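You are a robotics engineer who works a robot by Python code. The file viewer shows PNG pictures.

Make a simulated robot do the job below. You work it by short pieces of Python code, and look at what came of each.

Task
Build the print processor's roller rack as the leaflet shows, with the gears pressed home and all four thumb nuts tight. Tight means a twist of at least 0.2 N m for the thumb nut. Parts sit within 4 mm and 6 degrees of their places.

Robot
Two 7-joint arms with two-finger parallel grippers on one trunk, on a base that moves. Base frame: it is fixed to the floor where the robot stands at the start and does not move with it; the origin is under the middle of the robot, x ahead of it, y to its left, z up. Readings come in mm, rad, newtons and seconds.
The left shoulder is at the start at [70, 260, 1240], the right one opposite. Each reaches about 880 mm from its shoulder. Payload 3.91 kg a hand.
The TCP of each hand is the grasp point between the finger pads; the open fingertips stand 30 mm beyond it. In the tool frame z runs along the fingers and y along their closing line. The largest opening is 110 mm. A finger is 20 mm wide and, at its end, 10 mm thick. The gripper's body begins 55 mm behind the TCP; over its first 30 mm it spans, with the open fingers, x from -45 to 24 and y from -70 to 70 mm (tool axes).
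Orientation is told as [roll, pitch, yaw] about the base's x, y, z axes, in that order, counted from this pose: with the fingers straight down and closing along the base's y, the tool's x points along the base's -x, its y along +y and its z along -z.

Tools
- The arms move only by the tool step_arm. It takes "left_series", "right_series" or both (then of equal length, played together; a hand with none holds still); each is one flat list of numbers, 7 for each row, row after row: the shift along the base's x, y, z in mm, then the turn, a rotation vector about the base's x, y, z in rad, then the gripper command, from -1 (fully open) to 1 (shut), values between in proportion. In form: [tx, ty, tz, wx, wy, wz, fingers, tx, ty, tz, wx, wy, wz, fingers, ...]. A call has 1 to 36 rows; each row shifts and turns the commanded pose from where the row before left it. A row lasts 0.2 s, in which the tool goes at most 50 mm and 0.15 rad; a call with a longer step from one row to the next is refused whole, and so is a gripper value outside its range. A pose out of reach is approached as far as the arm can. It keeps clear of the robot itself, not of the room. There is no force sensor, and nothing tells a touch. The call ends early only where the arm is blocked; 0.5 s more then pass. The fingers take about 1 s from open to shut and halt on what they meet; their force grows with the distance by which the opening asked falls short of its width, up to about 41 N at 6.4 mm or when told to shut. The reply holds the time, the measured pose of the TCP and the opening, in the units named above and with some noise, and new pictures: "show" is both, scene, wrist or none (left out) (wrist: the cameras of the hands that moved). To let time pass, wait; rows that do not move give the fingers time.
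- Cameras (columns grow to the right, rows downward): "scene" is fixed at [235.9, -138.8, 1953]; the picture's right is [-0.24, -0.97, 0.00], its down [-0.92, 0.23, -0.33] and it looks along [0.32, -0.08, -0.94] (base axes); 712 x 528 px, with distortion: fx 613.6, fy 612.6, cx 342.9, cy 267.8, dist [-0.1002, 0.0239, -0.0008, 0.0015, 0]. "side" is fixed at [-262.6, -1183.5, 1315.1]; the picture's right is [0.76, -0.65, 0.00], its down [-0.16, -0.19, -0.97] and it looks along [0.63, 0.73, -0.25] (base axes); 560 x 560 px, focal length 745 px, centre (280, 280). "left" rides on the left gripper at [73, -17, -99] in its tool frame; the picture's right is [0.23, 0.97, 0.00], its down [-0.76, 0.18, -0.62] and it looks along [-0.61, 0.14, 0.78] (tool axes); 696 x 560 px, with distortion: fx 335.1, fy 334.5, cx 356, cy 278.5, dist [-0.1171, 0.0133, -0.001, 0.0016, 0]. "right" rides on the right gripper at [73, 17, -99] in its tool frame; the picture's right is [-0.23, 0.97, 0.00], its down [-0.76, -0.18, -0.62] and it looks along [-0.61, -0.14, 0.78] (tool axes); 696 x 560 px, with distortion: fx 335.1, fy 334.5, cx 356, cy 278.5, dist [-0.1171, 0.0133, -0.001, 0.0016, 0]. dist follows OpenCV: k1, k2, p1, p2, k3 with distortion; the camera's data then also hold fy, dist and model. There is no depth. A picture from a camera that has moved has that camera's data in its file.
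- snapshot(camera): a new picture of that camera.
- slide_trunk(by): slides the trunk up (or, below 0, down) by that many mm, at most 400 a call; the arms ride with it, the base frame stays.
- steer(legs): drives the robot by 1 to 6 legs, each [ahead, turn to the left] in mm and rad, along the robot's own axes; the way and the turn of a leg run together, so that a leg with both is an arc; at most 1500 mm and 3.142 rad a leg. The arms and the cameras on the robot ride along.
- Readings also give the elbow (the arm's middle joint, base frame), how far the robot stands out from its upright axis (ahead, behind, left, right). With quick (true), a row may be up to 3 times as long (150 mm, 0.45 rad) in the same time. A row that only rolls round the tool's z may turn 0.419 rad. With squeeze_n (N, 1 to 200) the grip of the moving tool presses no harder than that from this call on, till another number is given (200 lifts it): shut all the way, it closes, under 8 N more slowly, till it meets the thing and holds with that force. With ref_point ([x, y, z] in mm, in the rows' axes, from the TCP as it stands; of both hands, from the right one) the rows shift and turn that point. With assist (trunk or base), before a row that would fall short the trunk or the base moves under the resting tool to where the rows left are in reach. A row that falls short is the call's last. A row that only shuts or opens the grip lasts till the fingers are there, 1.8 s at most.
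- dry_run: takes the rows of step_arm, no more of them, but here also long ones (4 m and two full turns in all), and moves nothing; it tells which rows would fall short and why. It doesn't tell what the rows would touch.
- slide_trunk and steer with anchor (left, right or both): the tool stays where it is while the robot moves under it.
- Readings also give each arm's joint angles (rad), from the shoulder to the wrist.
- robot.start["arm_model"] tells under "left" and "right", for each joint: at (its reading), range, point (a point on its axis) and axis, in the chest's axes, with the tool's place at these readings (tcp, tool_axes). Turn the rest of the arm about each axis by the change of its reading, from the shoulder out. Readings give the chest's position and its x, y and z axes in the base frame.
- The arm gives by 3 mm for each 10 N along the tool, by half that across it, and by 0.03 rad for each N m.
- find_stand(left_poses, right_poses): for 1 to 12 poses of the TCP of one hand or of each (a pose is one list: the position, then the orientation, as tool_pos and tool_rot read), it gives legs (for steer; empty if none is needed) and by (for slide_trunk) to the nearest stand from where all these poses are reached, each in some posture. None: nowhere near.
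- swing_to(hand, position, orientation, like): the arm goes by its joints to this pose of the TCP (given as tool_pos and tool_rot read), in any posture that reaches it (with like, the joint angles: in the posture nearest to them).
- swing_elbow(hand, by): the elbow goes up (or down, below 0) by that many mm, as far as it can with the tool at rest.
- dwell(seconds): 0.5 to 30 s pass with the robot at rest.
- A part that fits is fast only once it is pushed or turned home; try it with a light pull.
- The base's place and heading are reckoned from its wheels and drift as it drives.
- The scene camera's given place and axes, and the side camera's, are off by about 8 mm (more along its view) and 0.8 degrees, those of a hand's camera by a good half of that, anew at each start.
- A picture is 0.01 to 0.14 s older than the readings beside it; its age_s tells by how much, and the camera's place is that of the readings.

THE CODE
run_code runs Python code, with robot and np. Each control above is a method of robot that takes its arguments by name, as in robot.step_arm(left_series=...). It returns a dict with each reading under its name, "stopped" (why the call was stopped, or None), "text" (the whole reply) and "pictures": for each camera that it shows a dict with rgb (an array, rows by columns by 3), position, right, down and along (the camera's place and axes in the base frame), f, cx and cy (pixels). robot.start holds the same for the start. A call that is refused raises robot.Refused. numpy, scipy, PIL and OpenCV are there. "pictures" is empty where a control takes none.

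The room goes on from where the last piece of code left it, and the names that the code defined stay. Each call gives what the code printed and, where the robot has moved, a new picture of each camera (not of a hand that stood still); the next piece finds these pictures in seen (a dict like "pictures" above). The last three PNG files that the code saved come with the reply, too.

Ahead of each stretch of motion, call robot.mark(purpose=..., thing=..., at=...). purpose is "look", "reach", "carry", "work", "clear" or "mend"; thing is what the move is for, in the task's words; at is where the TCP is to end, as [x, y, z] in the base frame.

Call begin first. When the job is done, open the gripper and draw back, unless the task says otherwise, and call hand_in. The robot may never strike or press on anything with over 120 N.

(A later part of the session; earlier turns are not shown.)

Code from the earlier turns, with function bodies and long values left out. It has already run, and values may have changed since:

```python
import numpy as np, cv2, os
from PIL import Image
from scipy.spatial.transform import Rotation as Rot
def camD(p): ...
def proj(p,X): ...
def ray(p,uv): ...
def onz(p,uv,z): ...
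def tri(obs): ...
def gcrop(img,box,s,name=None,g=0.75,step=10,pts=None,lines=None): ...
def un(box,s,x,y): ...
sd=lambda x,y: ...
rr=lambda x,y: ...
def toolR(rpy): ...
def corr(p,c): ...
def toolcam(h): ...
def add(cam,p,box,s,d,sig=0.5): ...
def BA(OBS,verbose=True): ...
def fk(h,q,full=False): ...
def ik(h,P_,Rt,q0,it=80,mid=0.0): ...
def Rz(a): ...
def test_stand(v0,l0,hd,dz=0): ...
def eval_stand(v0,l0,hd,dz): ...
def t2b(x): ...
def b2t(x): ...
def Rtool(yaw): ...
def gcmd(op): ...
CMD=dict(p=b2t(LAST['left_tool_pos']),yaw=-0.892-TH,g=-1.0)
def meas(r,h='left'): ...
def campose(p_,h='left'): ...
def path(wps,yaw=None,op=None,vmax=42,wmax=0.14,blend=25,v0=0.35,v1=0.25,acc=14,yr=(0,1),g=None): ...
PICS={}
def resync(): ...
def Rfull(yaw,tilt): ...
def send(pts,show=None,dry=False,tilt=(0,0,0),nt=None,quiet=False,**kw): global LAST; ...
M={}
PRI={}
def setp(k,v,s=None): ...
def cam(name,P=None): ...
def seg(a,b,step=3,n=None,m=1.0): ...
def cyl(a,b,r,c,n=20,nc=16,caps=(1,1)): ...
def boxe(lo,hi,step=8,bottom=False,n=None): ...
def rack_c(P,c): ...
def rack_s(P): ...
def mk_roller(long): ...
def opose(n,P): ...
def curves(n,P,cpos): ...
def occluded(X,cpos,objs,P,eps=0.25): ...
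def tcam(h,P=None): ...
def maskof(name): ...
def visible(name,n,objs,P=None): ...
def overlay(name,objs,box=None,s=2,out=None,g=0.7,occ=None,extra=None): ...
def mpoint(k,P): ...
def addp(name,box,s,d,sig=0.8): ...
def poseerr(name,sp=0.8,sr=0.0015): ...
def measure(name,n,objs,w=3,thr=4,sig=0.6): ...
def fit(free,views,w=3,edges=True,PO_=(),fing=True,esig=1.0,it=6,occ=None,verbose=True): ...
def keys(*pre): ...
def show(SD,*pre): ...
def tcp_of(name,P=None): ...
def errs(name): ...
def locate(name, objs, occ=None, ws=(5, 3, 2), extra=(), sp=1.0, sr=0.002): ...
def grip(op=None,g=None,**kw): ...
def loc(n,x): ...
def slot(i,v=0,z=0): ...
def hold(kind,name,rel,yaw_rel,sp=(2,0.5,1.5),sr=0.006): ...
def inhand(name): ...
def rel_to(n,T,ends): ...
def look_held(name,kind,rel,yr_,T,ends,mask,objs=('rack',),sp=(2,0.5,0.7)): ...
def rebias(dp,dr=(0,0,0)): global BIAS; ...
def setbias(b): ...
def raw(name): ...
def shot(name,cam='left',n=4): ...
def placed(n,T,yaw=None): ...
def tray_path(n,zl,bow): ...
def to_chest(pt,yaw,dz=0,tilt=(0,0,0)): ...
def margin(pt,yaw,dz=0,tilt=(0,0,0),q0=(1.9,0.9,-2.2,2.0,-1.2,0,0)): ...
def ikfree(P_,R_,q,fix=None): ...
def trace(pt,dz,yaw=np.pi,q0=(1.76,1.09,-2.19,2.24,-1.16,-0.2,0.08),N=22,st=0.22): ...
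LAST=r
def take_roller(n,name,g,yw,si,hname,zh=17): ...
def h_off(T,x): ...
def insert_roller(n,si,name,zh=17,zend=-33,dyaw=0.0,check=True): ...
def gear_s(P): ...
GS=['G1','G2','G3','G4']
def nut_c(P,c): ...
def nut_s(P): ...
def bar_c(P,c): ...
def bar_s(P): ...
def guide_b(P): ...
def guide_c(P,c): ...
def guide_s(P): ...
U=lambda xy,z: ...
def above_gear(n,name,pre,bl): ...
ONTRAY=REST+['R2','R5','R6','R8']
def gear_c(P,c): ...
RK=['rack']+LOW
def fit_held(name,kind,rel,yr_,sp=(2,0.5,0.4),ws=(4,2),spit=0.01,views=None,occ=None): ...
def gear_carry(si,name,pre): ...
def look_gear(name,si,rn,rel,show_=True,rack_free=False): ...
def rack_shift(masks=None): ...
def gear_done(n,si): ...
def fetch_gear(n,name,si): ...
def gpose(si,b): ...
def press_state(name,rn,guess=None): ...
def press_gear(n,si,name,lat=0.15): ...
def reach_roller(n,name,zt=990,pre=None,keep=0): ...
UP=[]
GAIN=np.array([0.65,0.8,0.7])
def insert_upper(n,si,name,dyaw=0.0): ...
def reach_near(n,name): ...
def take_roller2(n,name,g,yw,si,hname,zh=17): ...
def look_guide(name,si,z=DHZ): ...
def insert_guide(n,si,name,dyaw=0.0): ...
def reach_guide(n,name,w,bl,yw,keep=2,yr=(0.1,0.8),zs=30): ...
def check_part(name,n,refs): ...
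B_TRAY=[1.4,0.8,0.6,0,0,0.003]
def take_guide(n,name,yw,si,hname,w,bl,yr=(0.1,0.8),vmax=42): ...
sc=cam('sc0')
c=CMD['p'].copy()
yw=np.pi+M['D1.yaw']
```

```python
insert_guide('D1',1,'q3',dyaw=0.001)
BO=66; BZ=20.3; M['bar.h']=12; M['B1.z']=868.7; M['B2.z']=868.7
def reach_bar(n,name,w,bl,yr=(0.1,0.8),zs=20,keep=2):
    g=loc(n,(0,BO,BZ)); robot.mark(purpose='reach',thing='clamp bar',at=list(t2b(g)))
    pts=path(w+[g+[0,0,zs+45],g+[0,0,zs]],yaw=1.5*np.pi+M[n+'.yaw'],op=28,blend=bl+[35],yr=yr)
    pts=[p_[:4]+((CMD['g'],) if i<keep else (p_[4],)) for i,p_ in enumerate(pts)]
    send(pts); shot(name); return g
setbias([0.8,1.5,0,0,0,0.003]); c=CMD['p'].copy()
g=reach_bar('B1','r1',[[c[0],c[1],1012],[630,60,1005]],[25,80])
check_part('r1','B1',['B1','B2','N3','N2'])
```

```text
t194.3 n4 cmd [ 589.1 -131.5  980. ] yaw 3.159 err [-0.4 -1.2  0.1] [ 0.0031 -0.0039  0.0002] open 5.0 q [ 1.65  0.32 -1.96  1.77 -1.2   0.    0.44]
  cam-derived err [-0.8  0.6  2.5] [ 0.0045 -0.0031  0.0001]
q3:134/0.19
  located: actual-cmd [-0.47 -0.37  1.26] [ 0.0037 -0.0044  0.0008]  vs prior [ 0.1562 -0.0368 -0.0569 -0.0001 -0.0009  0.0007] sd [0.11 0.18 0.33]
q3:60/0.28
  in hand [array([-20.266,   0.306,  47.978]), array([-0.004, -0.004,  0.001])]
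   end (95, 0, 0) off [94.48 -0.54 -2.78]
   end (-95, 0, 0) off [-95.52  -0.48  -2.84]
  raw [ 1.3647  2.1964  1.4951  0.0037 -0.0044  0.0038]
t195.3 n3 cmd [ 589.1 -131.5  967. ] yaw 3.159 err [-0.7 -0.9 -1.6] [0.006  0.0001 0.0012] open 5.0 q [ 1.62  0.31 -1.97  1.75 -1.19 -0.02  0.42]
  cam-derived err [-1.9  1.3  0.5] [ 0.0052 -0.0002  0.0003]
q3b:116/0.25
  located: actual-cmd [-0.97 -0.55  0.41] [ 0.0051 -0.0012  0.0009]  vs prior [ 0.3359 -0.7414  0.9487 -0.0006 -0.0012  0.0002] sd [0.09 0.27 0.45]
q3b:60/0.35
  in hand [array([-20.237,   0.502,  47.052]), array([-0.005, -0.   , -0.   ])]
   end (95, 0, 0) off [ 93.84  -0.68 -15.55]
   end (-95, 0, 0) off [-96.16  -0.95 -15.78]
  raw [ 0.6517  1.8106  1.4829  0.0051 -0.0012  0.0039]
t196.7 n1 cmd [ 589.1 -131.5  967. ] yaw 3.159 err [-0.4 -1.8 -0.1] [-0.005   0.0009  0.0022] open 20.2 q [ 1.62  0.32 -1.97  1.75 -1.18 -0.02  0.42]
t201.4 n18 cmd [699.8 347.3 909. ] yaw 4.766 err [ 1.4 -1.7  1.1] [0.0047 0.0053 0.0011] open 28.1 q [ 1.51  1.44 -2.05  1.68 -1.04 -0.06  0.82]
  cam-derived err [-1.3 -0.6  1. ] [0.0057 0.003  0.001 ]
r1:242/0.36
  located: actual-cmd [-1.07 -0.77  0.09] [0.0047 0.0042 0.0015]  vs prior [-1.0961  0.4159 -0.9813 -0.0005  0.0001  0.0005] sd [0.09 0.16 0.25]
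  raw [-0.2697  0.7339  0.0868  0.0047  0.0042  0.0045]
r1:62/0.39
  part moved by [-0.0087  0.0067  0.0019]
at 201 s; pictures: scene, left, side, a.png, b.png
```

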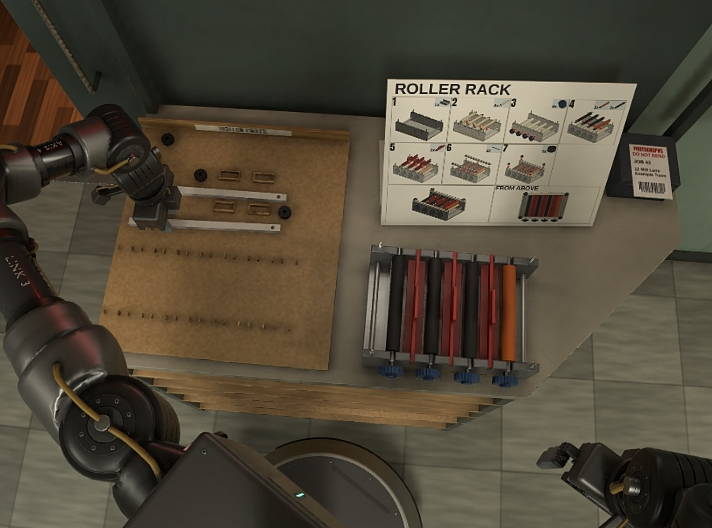

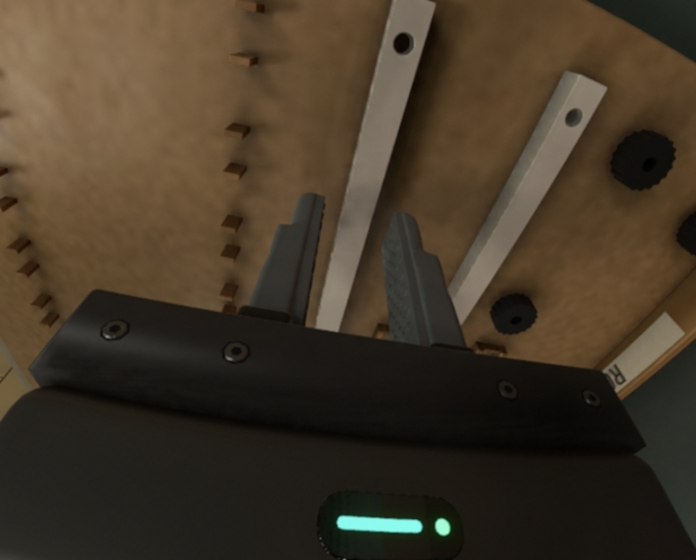

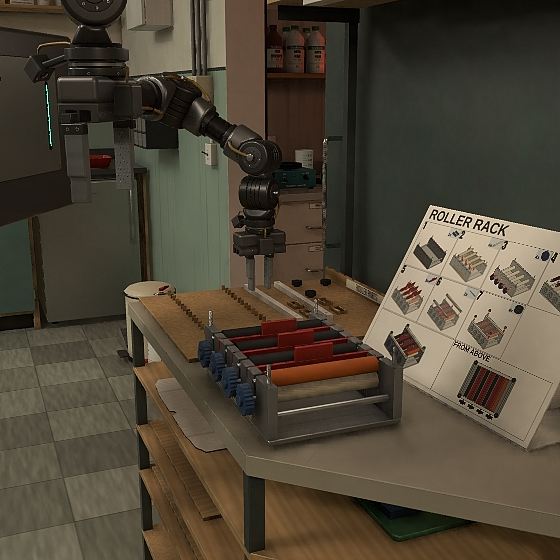

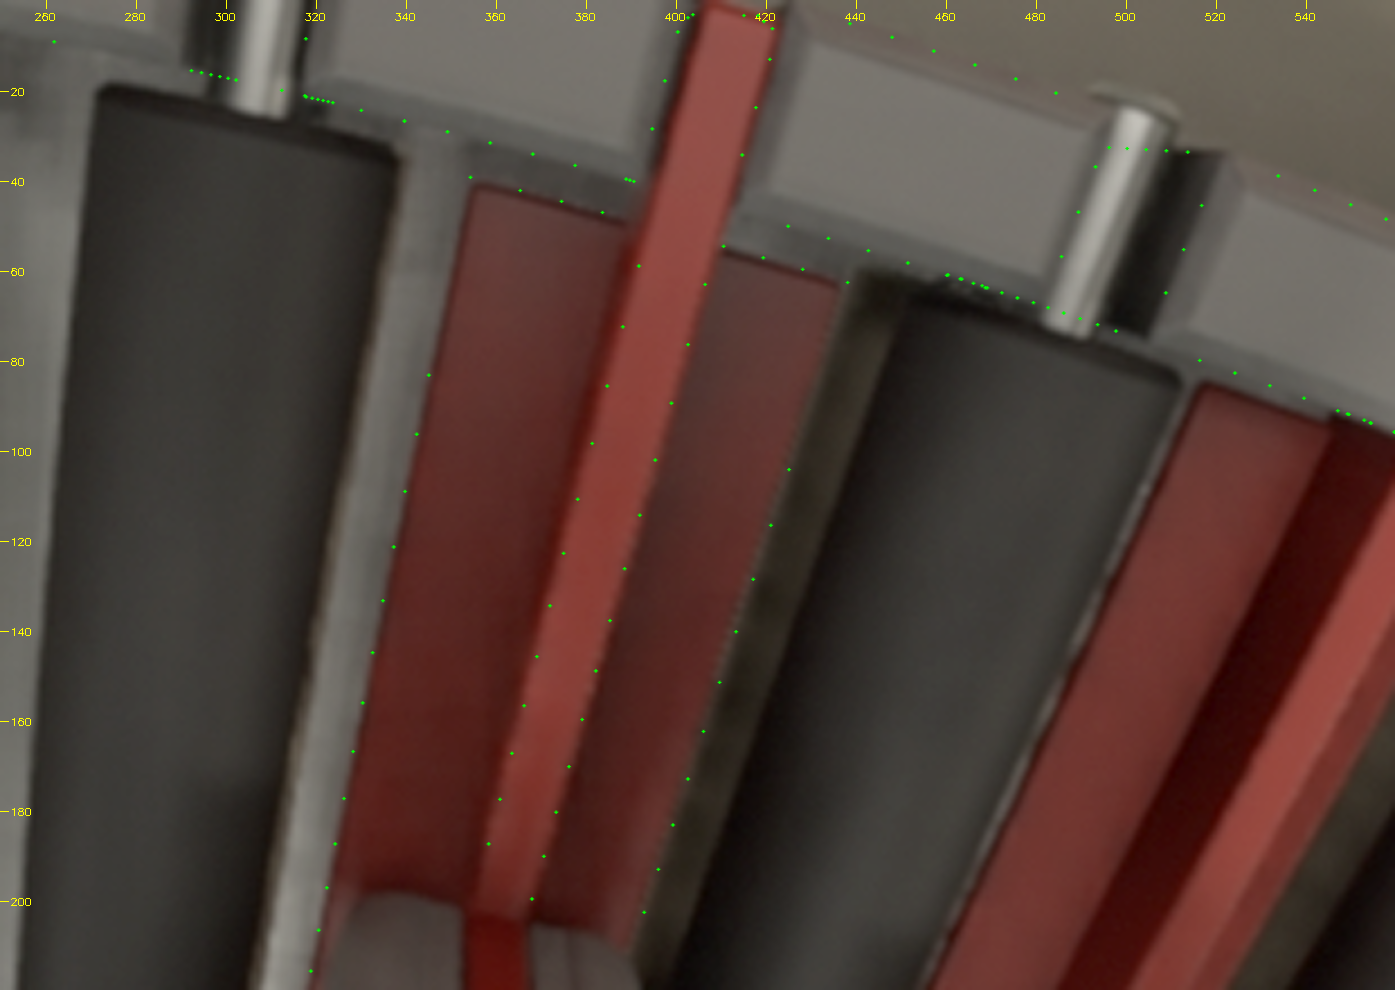

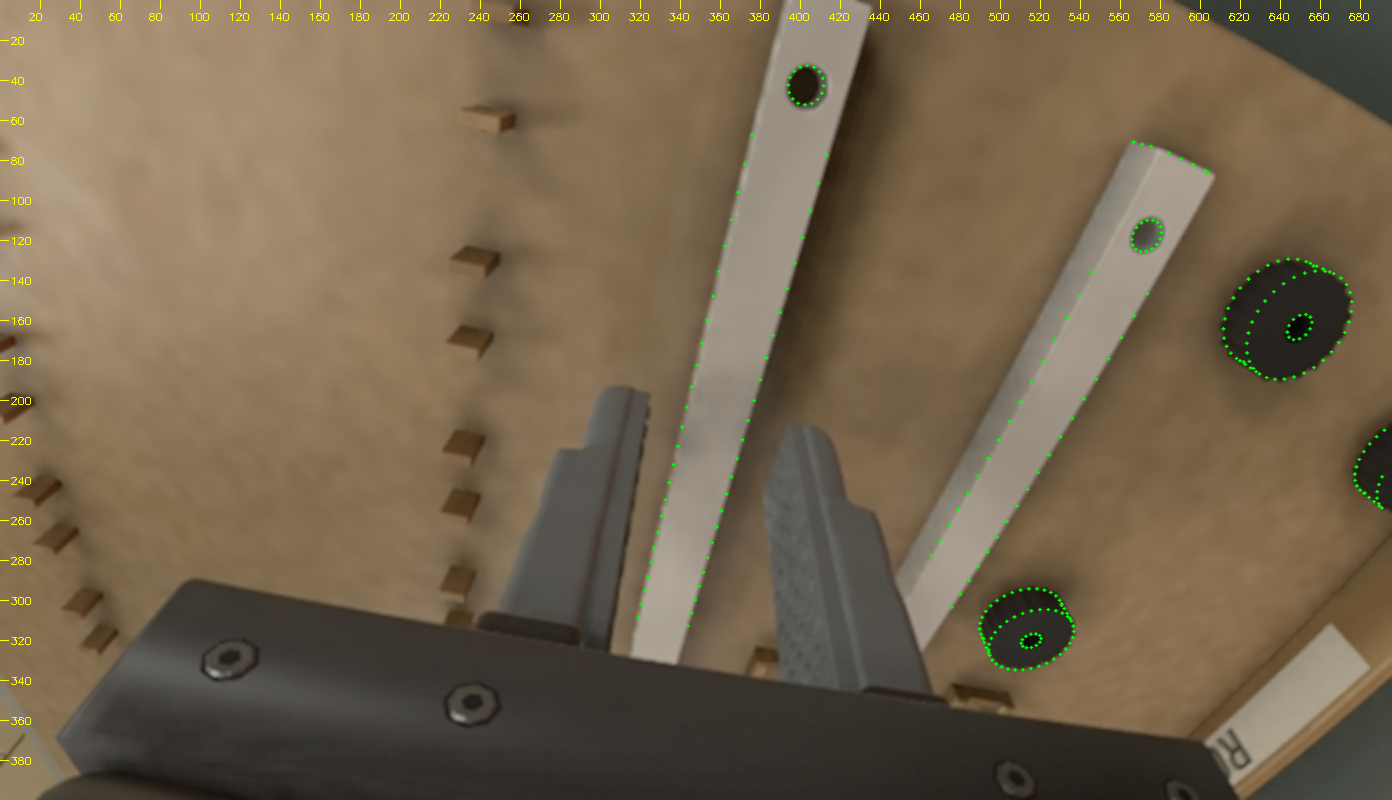

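```python
GALL=RK+UP+GS
def audit(objs,tag):
    shot(tag+'s','scene',8); shot(tag+'d','side',8)
    for n in objs: 
        for k in 'vlz': PRI[n+'.'+k]=(M[n+'.'+k],2)
    for w in(3,2): fit([n+'.'+k for n in objs for k in('v','l','z','yaw') if not(n[0]=='N' and k=='yaw')],{tag+'s':objs,tag+'d':objs},w=w,fing=False,it=3,occ=GALL,verbose=w==2)
    Rr,tr=opose('rack',M)
    for n in objs: print(n,(Rr.T@(opose(n,M)[1]-tr)).round(1),round(M[n+'.yaw']-M['rack.yaw'],3))
audit(UP+GS,'au1')
overlay('au1d',GALL,(190,300,410,440),6,'b.png')
M['bar.hr']=3.5; M['bar.hu']=135.0; M['rack.su']=135.1; M['rack.sr']=3.0; M['rack.sv']=95.05
TILT=0.02
def bar_pose(s,zb,tl,yaw=None):
    """TCP and tilt with the left hole's lower mouth at height zb over the left stud (s=1 back, -1 front)"""
    Rr,tr=opose('rack',M); tv=Rr@[-tl,0,0]; Rb=Rot.from_rotvec(tv).as_matrix()@Rr
    return loc('rack',(s*M['rack.sv'],M['rack.su'],zb))+Rb@[0,BO-135,12+BZ],tv
def take_bar(n,name,s,hname,w,bl):
    g=loc(n,(0,BO,BZ)); e=errs(name); assert np.abs(e[0]).max()<4; yw=1.5*np.pi+M[n+'.yaw']
    rebias(e[0]*GAIN); send(path([g],yaw=yw,vmax=12,v0=0.7,v1=0.4)+[(*g,yw,1.0),(*g,yw,1.0)]); assert 11<LAST['left_opening']<15.5
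    h,tv=bar_pose(s,31,TILT); robot.mark(purpose='carry',thing='clamp bar',at=list(t2b(bar_pose(s,0,0)[0]))); setbias([0.8,1.2,0.4,0,0,0.003]); c=CMD['p']
    pts=path([[c[0],c[1],w[0][2]]]+w[1:]+[[h[0],h[1],1014],h],yaw=1.5*np.pi+M['rack.yaw'],blend=bl+[14],yr=(0.2,0.7),vmax=38)
    send(pts,tilt=tv,nt=8); shot(hname); shot(hname+'s','scene',8); shot(hname+'d','side',8)
take_bar('B1','r1',1,'r2',[[0,0,1005],[670,150,1014]],[50,60])
overlay('r2',['rack'],(0,0,696,400),2,'a.png',occ=GALL)
```

```text
au1s:1259/0.32 au1d:897/0.32
R5 [ -1.4 -98.9  -9.1] 0.001
R6 [ -1.5 -32.5  -9.3] 0.001
R2 [ 0.4 34.  -9.4] 0.0
R8 [-0.  99.  -9.5] -0.003
D3 [  0.9 -65.7 -17.8] 0.002
D2 [  0.3   0.3 -17.7] -0.0
D1 [ -0.7  65.6 -17.8] -0.0
G1 [-116.3  -99.5  -32.6] 0.003
G2 [-116.6  -32.9  -32.6] -0.002
G3 [-115.3   33.3  -32.8] -0.001
G4 [-116.2   98.6  -33.2] -0.002
t203.1 n4 cmd [699.7 347.3 889. ] yaw 4.768 err [ 2.7 -1.3  0.3] [ 0.0047  0.0053 -0.0008] open 12.8 q [ 1.45  1.42 -2.07  1.64 -0.96 -0.06  0.82]
t207.0 n17 cmd [ 664.2 -129.3 1000.7] yaw 4.730 err [ 1.3 -1.5  0.6] [-0.019  -0.0004  0.0016] open 12.8 q [ 1.68  0.37 -1.96  1.55 -1.2   0.1   1.75]
  cam-derived err [-0.  -0.4  1.2] [-0.021  -0.0034  0.0007]
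at 207 s; pictures: scene, left, side, b.png, a.png
```

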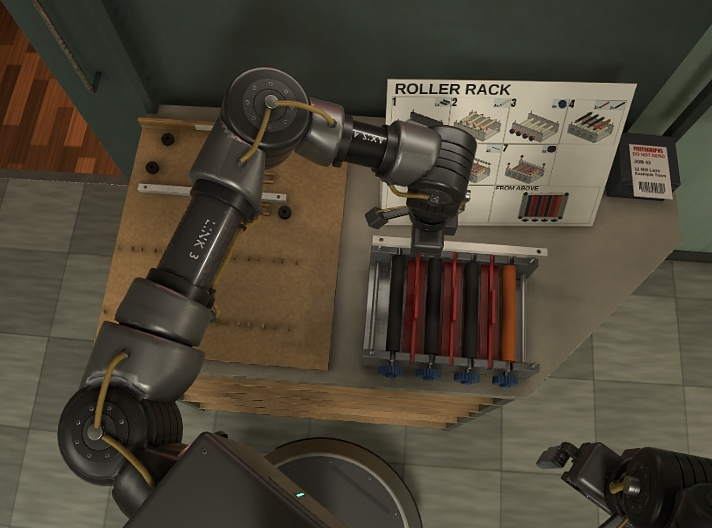

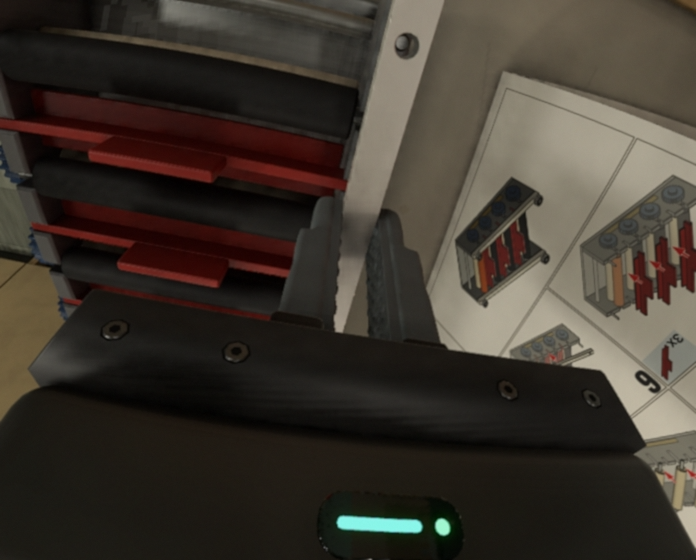

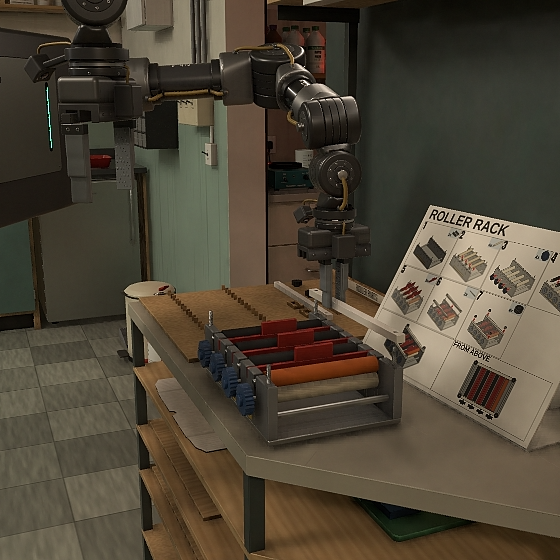

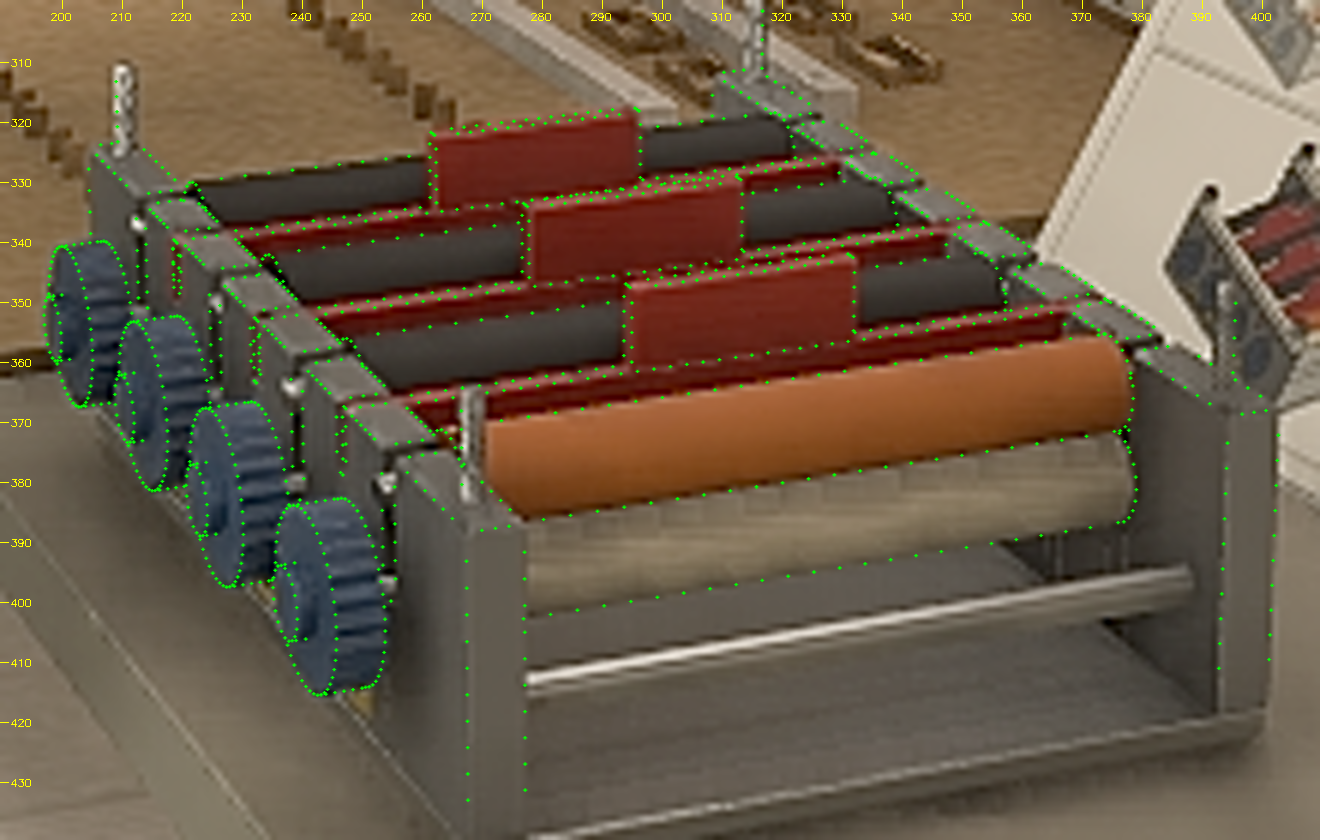

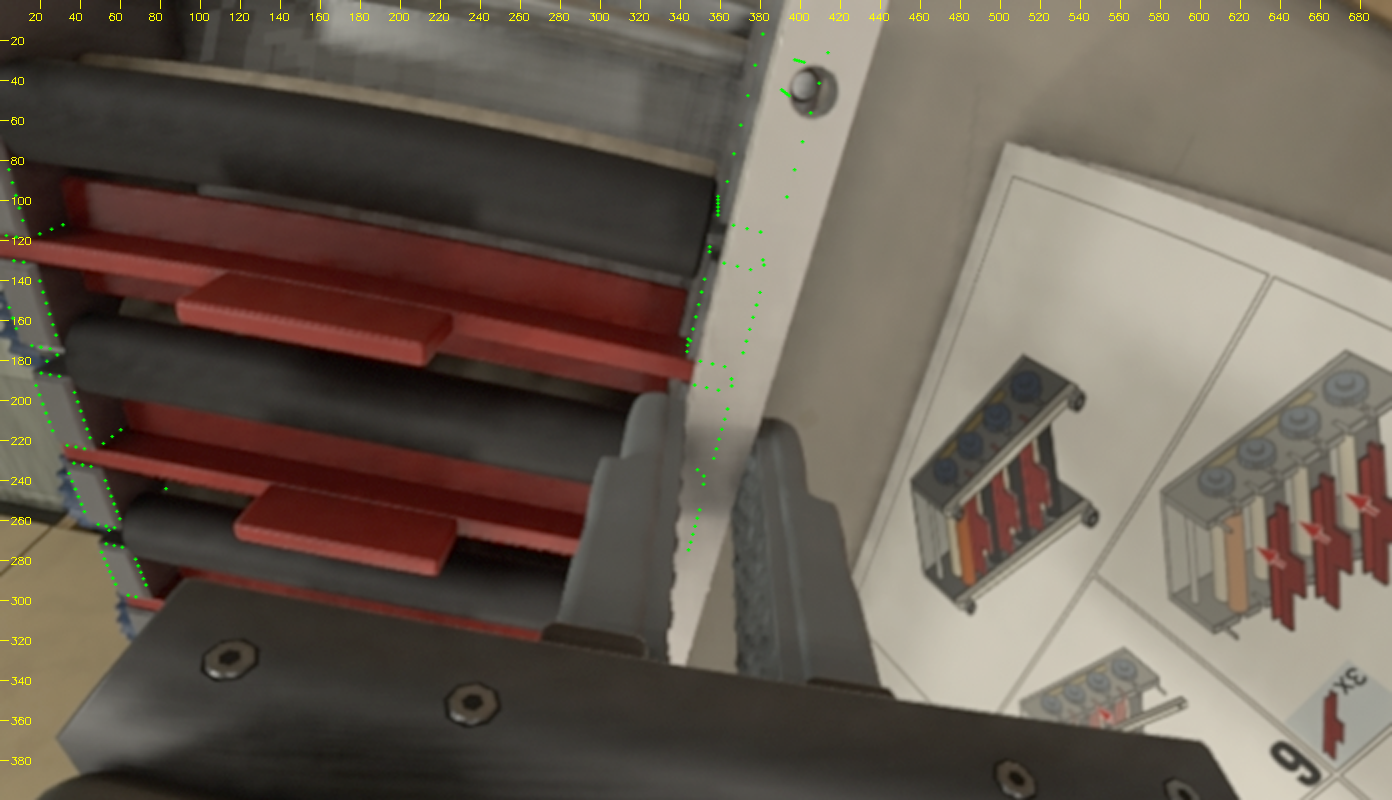

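```python
def circ(c,r,n=16): return np.array([np.array(c)+[r*np.cos(a),r*np.sin(a),0] for a in np.linspace(0,2*np.pi,n,endpoint=False)])
def look_bar(name,s,tl=TILT,fixed=True,smask=None):
    p_=PICS[name]; hold('B1',name,(0,-BO,-BZ),1.5*np.pi,sp=(0.7,2,1.0)); setp('H.rol',-tl,0.01); PRI['H.pit']=(0,0.003)
    refs=['rack','D1','D2','D3','R8','R2','R6']; occ=GALL+['H']
    locate(name,refs,occ=occ,ws=(5,3,2)); hold('B1',name,(0,-BO,-BZ),1.5*np.pi,sp=(0.7,2,1.0)); setp('H.rol',-tl,0.01); PRI['H.pit']=(0,0.003)
    M['H.z']+=BO*tl; PRI['H.z']=(M['H.z'],1.0)
    for w in(5,3,2): fit(keys('H'),{name:['H']},w=w,fing=False,it=3,occ=occ,verbose=w==2)
    def rep(tag):
        Rr,tr=opose('rack',M); o=[Rr.T@(loc('H',(0,e*135,-12))-loc('rack',(s*M['rack.sv'],e*M['rack.su'],26))) for e in(1,-1)]
        print('  %s: mouth-stud top: left'%tag,o[0].round(2),'right',o[1].round(2),'rol %.4f'%M['H.rol']); return o
    o=rep('hand')
    if fixed:
        t=proj(cam(name+'s'),tcp_of(name)[0])[0]; PICS[name+'s']['masks']=smask or [[(t[0]-22,t[1]-40),(t[0]+24,t[1]-40),(t[0]+24,t[1]+22),(t[0]-22,t[1]+22)]]
        t=proj(cam(name+'d'),tcp_of(name)[0])[0]; PICS[name+'d']['masks']=[[(t[0]-16,t[1]-40),(t[0]+16,t[1]-40),(t[0]+16,t[1]+24),(t[0]-16,t[1]+24)]]
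        for w in(3,2): fit(keys('H'),{name:['H'],name+'s':['H'],name+'d':['H']},w=w,fing=False,it=3,occ=occ,verbose=w==2)
        o=rep('all')
    st=np.vstack([circ(loc('rack',(s*M['rack.sv'],e*M['rack.su'],26)),2.6) for e in(1,-1)])
    a=overlay(name,['H'],(375,15,435,75),10,extra=np.vstack([st[:16],circ(loc('H',(0,135,-12)),3.5,24)]))
    if fixed:
        u=proj(cam(name+'s'),st[16:].mean(0))[0].astype(int); b=overlay(name+'s',['H'],(u[0]-20,u[1]-15,u[0]+10,u[1]+15),20,extra=st[16:].mean(0)[None])
        u=proj(cam(name+'d'),st[16:].mean(0))[0].astype(int); c=overlay(name+'d',['H'],(u[0]-18,u[1]-22,u[0]+12,u[1]+8),20,extra=st[16:].mean(0)[None])
        a=np.hstack([a,b,c])
    Image.fromarray(a).save('a.png'); return o
o=look_bar('r2',1)
overlay('r2',['rack','H','D1','D2','R8','R2'],(0,0,696,400),2,'b.png',occ=GALL+['H'])
```

```text
r2:504/0.50
  located: actual-cmd [-0.11 -0.42  0.63] [-0.0191 -0.0006  0.0006]  vs prior [-0.7247  0.5101 -0.3199  0.0009  0.0013 -0.0005] sd [0.13 0.14 0.24]
r2:38/0.19
  hand: mouth-stud top: left [-0.44 -0.69  7.02] right [-0.   -0.46 10.73] rol -0.0137
r2:39/0.38 r2s:113/0.15 r2d:95/0.15
  all: mouth-stud top: left [-0.29 -0.79  5.5 ] right [ 0.45 -0.53 10.97] rol -0.0202
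at 207 s; pictures: a.png, b.png
```

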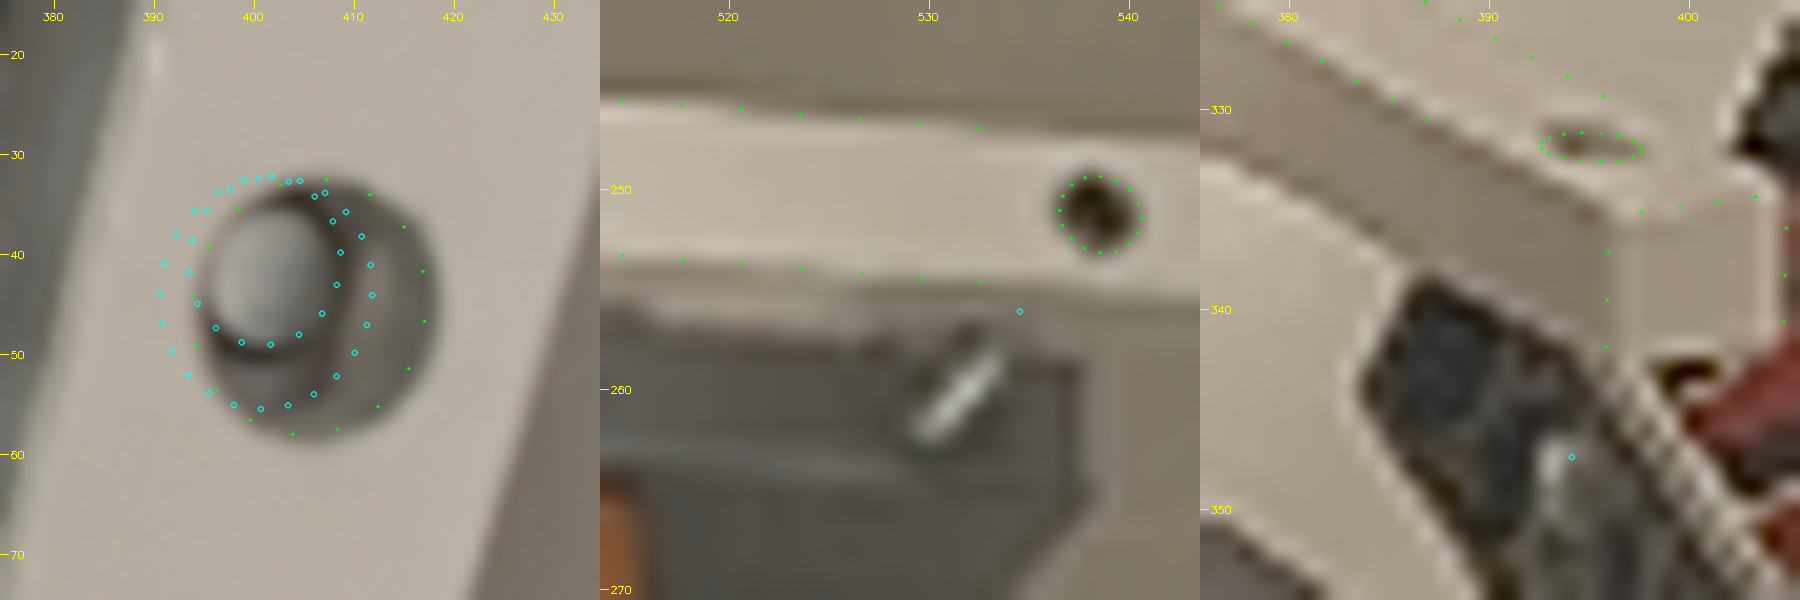

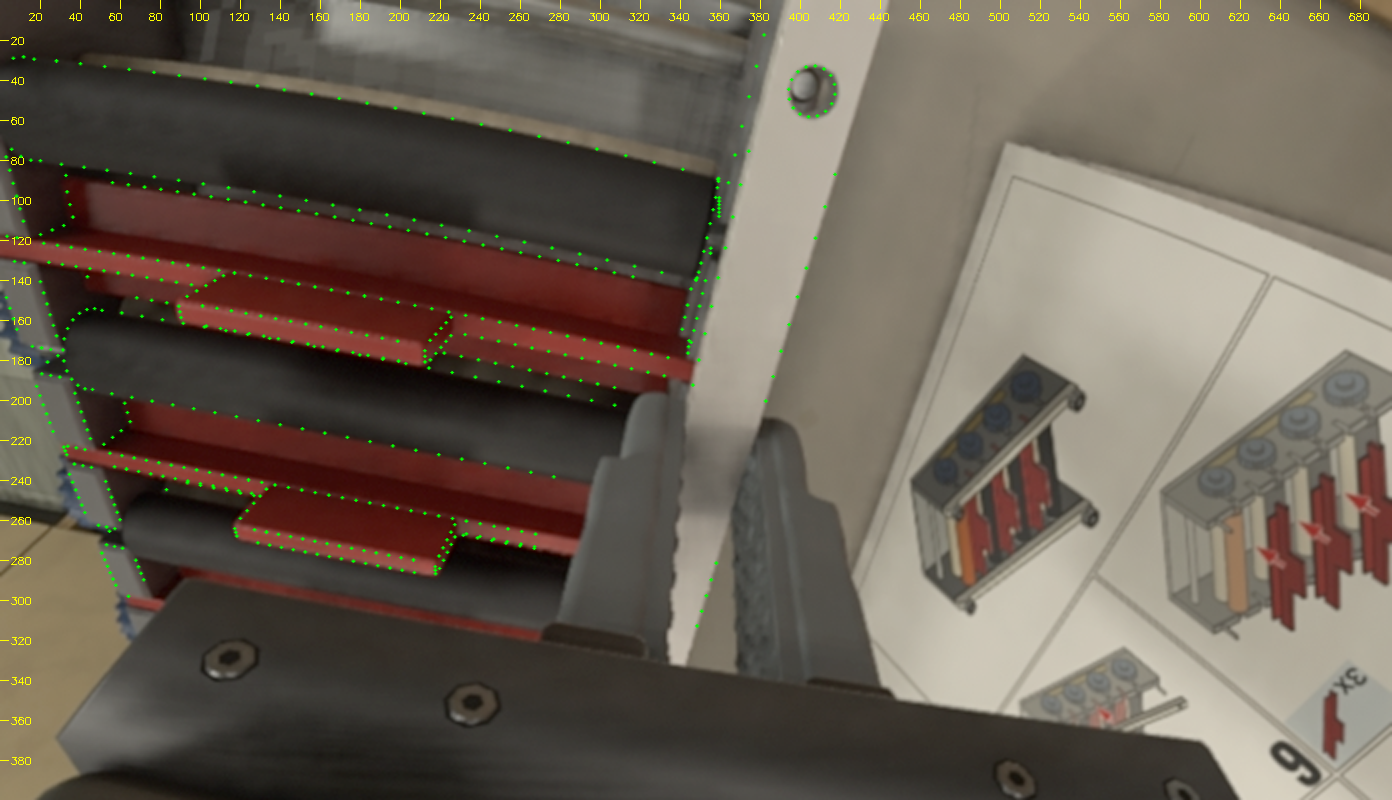

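```python
ywb=1.5*np.pi+M['rack.yaw']
def bar_rows(s,zs,tl): return [(*bar_pose(s,z,tl)[0],ywb,1) for z in zs]
rebias((-0.1,-0.3,0.4),(0,0,0.0015))
send(bar_rows(1,(29,26.5,24,22.5),TILT),tilt=bar_pose(1,0,TILT)[1])
shot('r3'); shot('r3s','scene',8); shot('r3d','side',8)
o=look_bar('r3',1)
```

```text
t208.1 n4 cmd [ 664.2 -129.3  992.2] yaw 4.730 err [ 0.6 -2.1 -1.2] [-0.019  -0.0024  0.0016] open 12.8 q [ 1.66  0.37 -1.97  1.55 -1.19  0.09  1.75]
  cam-derived err [-0.4 -0.1 -0.5] [-0.0194 -0.0012  0.0032]
r3:445/0.50
  located: actual-cmd [-0.24  0.1  -0.64] [-0.0184  0.      0.0006]  vs prior [-0.36    1.2065  0.193   0.0008  0.0018 -0.0018] sd [0.13 0.13 0.24]
r3:39/0.19
  hand: mouth-stud top: left [-0.4  -0.18 -3.19] right [-0.36  0.05  1.05] rol -0.0157
r3:39/0.25 r3s:113/0.18 r3d:95/0.12
  all: mouth-stud top: left [-0.3  -0.25 -4.24] right [0.17 0.01 1.73] rol -0.0221
at 208 s; pictures: scene, left, side, a.png
```

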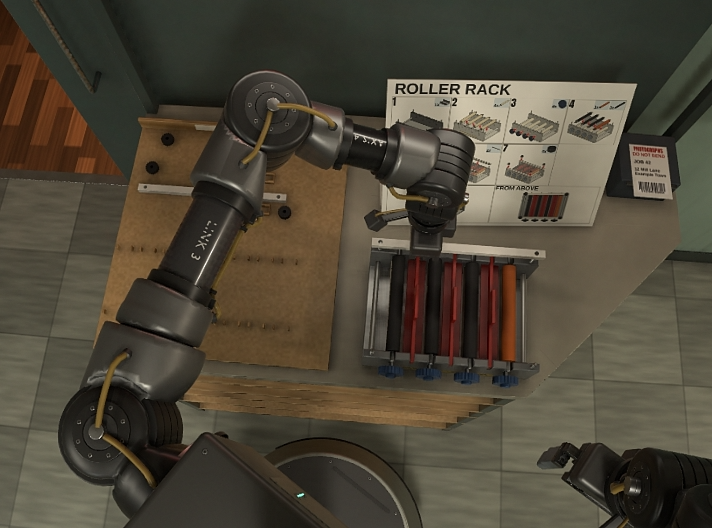

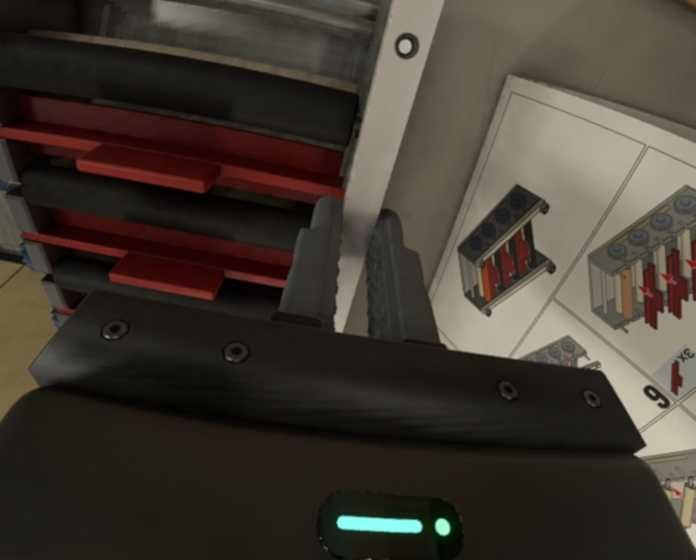

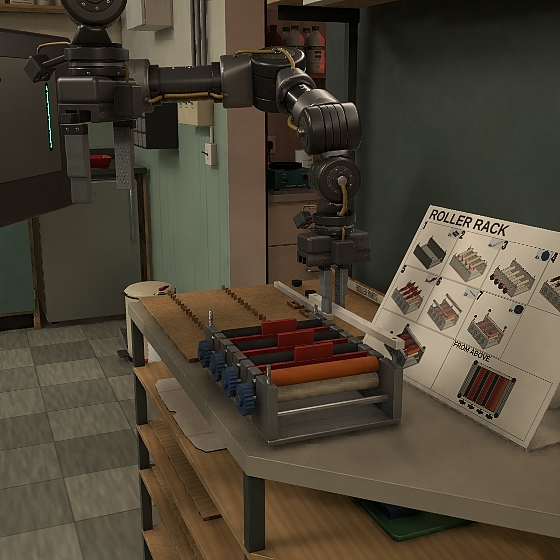

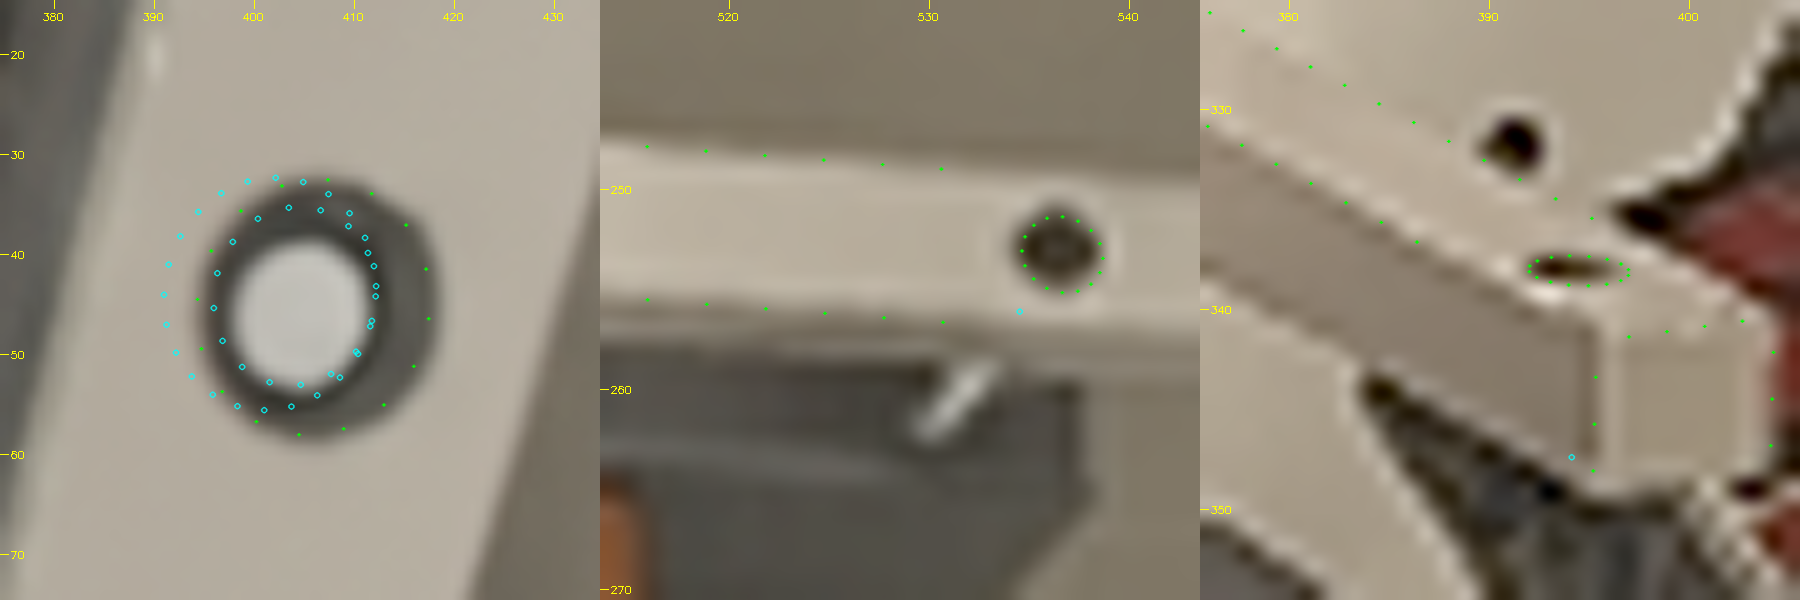

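```python
def level_bar(n,s,name):
    send([(*bar_pose(s,z,tl)[0],ywb,1) for z,tl in((22,TILT*2/3),(21.5,TILT/3),(20.5,0))],tilt=(0,0,0),nt=3)
    shot(name); shot(name+'s','scene',6); shot(name+'d','side',6)
    o=look_bar(name,s,tl=0); assert o[1][2]<-2.5 and o[0][2]<-2.5,'not on both studs'
    rebias((0,0,0.7*(o[0][2]*0.75+o[1][2]*0.25+5.5)))
    send(bar_rows(s,(15,8,3,0.2),0))
    shot(name+'b'); shot(name+'bs','scene',6); shot(name+'bd','side',6)
    o=look_bar(name+'b',s,tl=0); assert o[1][2]<-24 and o[0][2]<-24
    robot.mark(purpose='clear',thing='clamp bar',at=list(t2b(CMD['p']+[0,0,45])))
    grip(28); placed(n,loc('rack',(s*95,0,12))); ONTRAY.remove(n); UP.append(n); GALL.append(n)
level_bar('B1',1,'r4')
```

```text
t209.0 n3 cmd [ 664.2 -130.   988.8] yaw 4.730 err [ 0.8 -1.7 -1.1] [-0.005   0.0009  0.0025] open 12.8 q [ 1.66  0.36 -1.97  1.53 -1.2   0.1   1.74]
  cam-derived err [-0.6  0.2  0.3] [-0.0045 -0.0001  0.0027]
r4:436/0.51
  located: actual-cmd [-0.2   0.42 -0.66] [-0.0035  0.0022  0.0011]  vs prior [-0.2816  1.1848 -0.249   0.0012  0.0018 -0.0015] sd [0.12 0.13 0.25]
r4:39/0.23
  hand: mouth-stud top: left [-0.44  0.01 -5.4 ] right [-0.17  0.21 -6.31] rol 0.0034
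r4:39/0.20 r4s:112/0.23 r4d:93/0.18
  all: mouth-stud top: left [-0.32 -0.11 -6.66] right [ 0.03  0.1  -4.48] rol -0.0081
t210.3 n4 cmd [ 664.2 -130.   968.5] yaw 4.730 err [ 0.7 -0.   1.5] [0.0029 0.0041 0.0006] open 12.8 q [ 1.62  0.35 -1.98  1.5  -1.18  0.08  1.73]
  cam-derived err [-1.4 -0.1  2.7] [0.0002 0.0009 0.0012]
r4b:312/0.49
  located: actual-cmd [-0.12  0.56  1.14] [ 0.0006  0.0035 -0.0003]  vs prior [ 0.2707  0.6583 -0.9612 -0.001   0.001  -0.0012] sd [0.13 0.12 0.23]
r4b:34/0.15
  hand: mouth-stud top: left [ -0.18   0.14 -24.64] right [ -0.06   0.34 -24.71] rol 0.0003
r4b:34/0.17 r4bs:106/0.20 r4bd:87/0.14
  all: mouth-stud top: left [ -0.13   0.18 -25.08] right [ -0.18   0.38 -23.41] rol -0.0062
Traceback (most recent call last):
  File "code70", line 12, in <module>
    level_bar('B1',1,'r4')
    ~~~~~~~~~^^^^^^^^^^^^^
  File "code70", line 9, in level_bar
    o=look_bar(name+'b',s,tl=0); assert o[1][2]<-24 and o[0][2]<-24
                                        ^^^^^^^^^^^^^^^^^^^^^^^^^^^
AssertionError
at 210 s; pictures: scene, left, side, a.png
```

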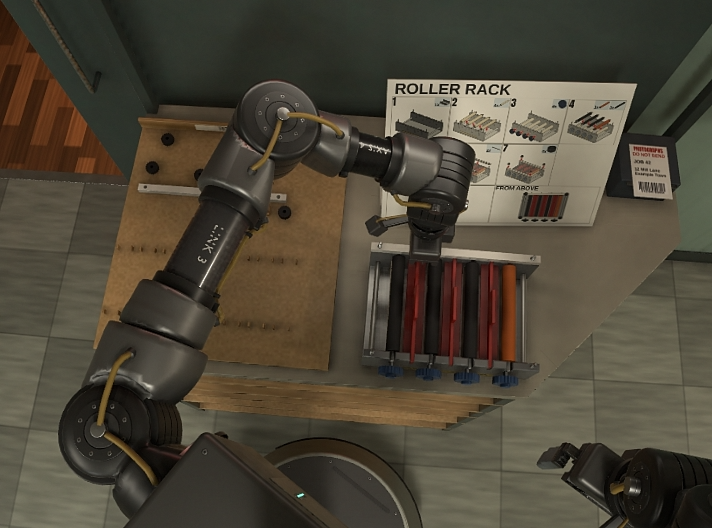

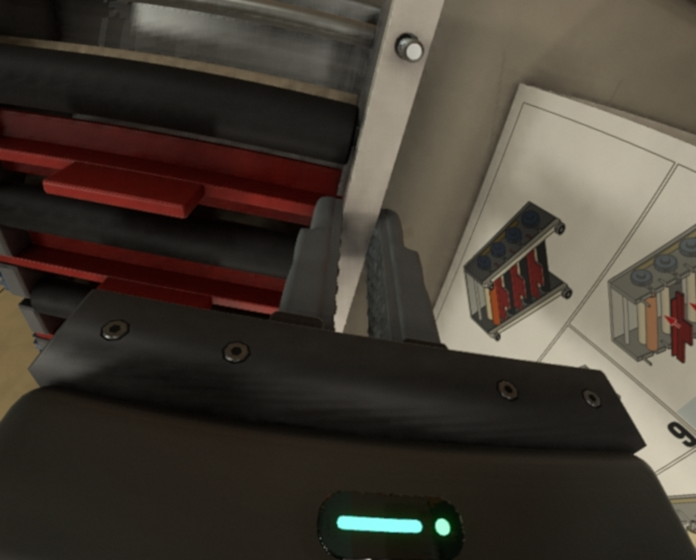

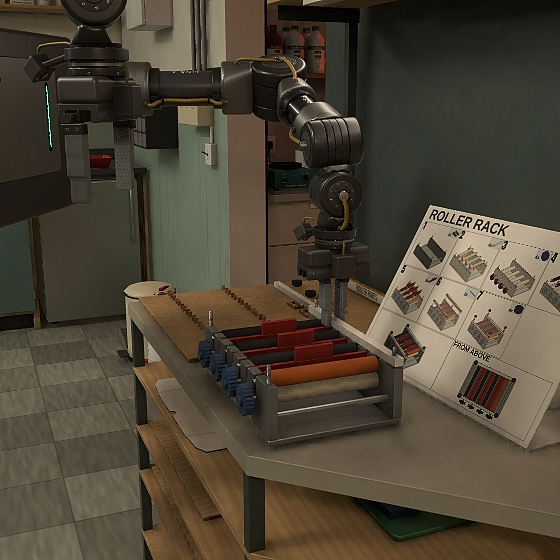

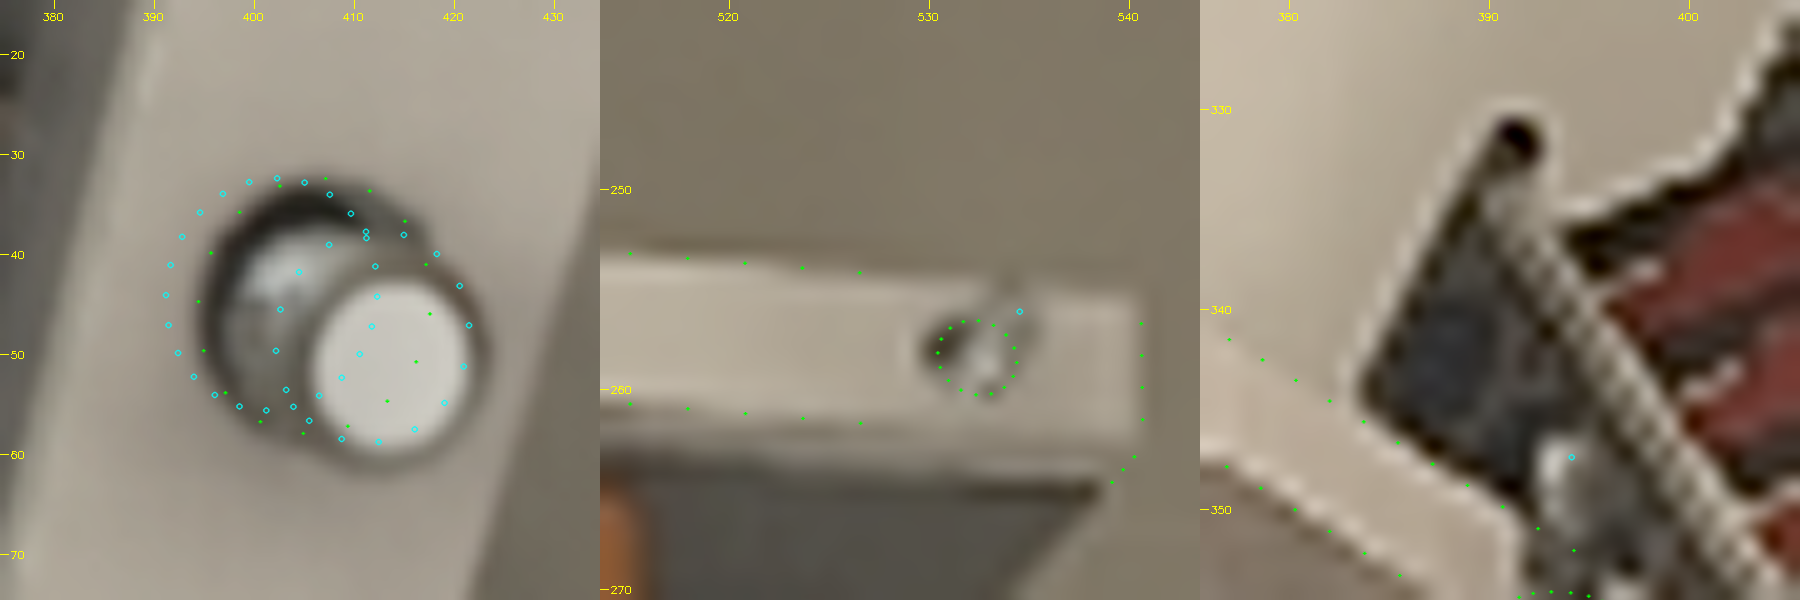

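```python
p_,tv=bar_pose(1,-0.5,-0.005); send([(*p_,ywb,1)],tilt=tv,nt=1)
robot.mark(purpose='clear',thing='clamp bar',at=list(t2b(CMD['p']+[0,0,45])))
grip(28); placed('B1',loc('rack',(95,0,12))); ONTRAY.remove('B1'); UP.append('B1'); GALL.append('B1')
setbias([0.8,1.0,0.2,0,0,0.003]); c=CMD['p'].copy()
g=reach_bar('B2','s1',[[c[0],c[1],1012],[680,90,1005]],[25,80])
check_part('s1','B2',['B2','N3','N2','N1'])
del M['H.rol']
audit(['B1'],'au2'); overlay('au2d',['B1'],(295,285,415,375),10,'a.png')
```

```text
t210.7 n1 cmd [ 664.2 -130.2  967.4] yaw 4.730 err [0.8 0.  2.4] [0.0049 0.0041 0.0016] open 12.8 q [ 1.62  0.35 -1.98  1.5  -1.18  0.08  1.73]
t211.5 n1 cmd [ 664.2 -130.2  967.4] yaw 4.730 err [-1.  -1.6 -0.8] [0.0059 0.0031 0.0026] open 28.0 q [ 1.62  0.35 -1.98  1.49 -1.18  0.08  1.73]
t215.0 n15 cmd [771.6 345.2 909. ] yaw 4.735 err [-1.2  0.4 -0.9] [-0.0011  0.005   0.0014] open 28.0 q [ 1.62  1.28 -2.22  1.38 -0.99  0.12  0.71]
  cam-derived err [-1.8  0.8  0.8] [-0.0013  0.0015  0.0049]
s1:182/0.51
  located: actual-cmd [-1.68  1.11 -0.01] [-0.0011  0.0029  0.0034]  vs prior [-0.167   0.5104  0.0598  0.0002 -0.0004  0.0002] sd [0.1  0.12 0.32]
  raw [-0.8785  2.1138  0.1924 -0.0011  0.0029  0.0064]
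s1:68/0.21
  part moved by [-0.1997  0.0369 -0.0041]
au2s:138/0.16 au2d:130/0.10
B1 [95.   0.7 12.9] 0.002
at 215 s; pictures: scene, left, side, b.png, a.png
```

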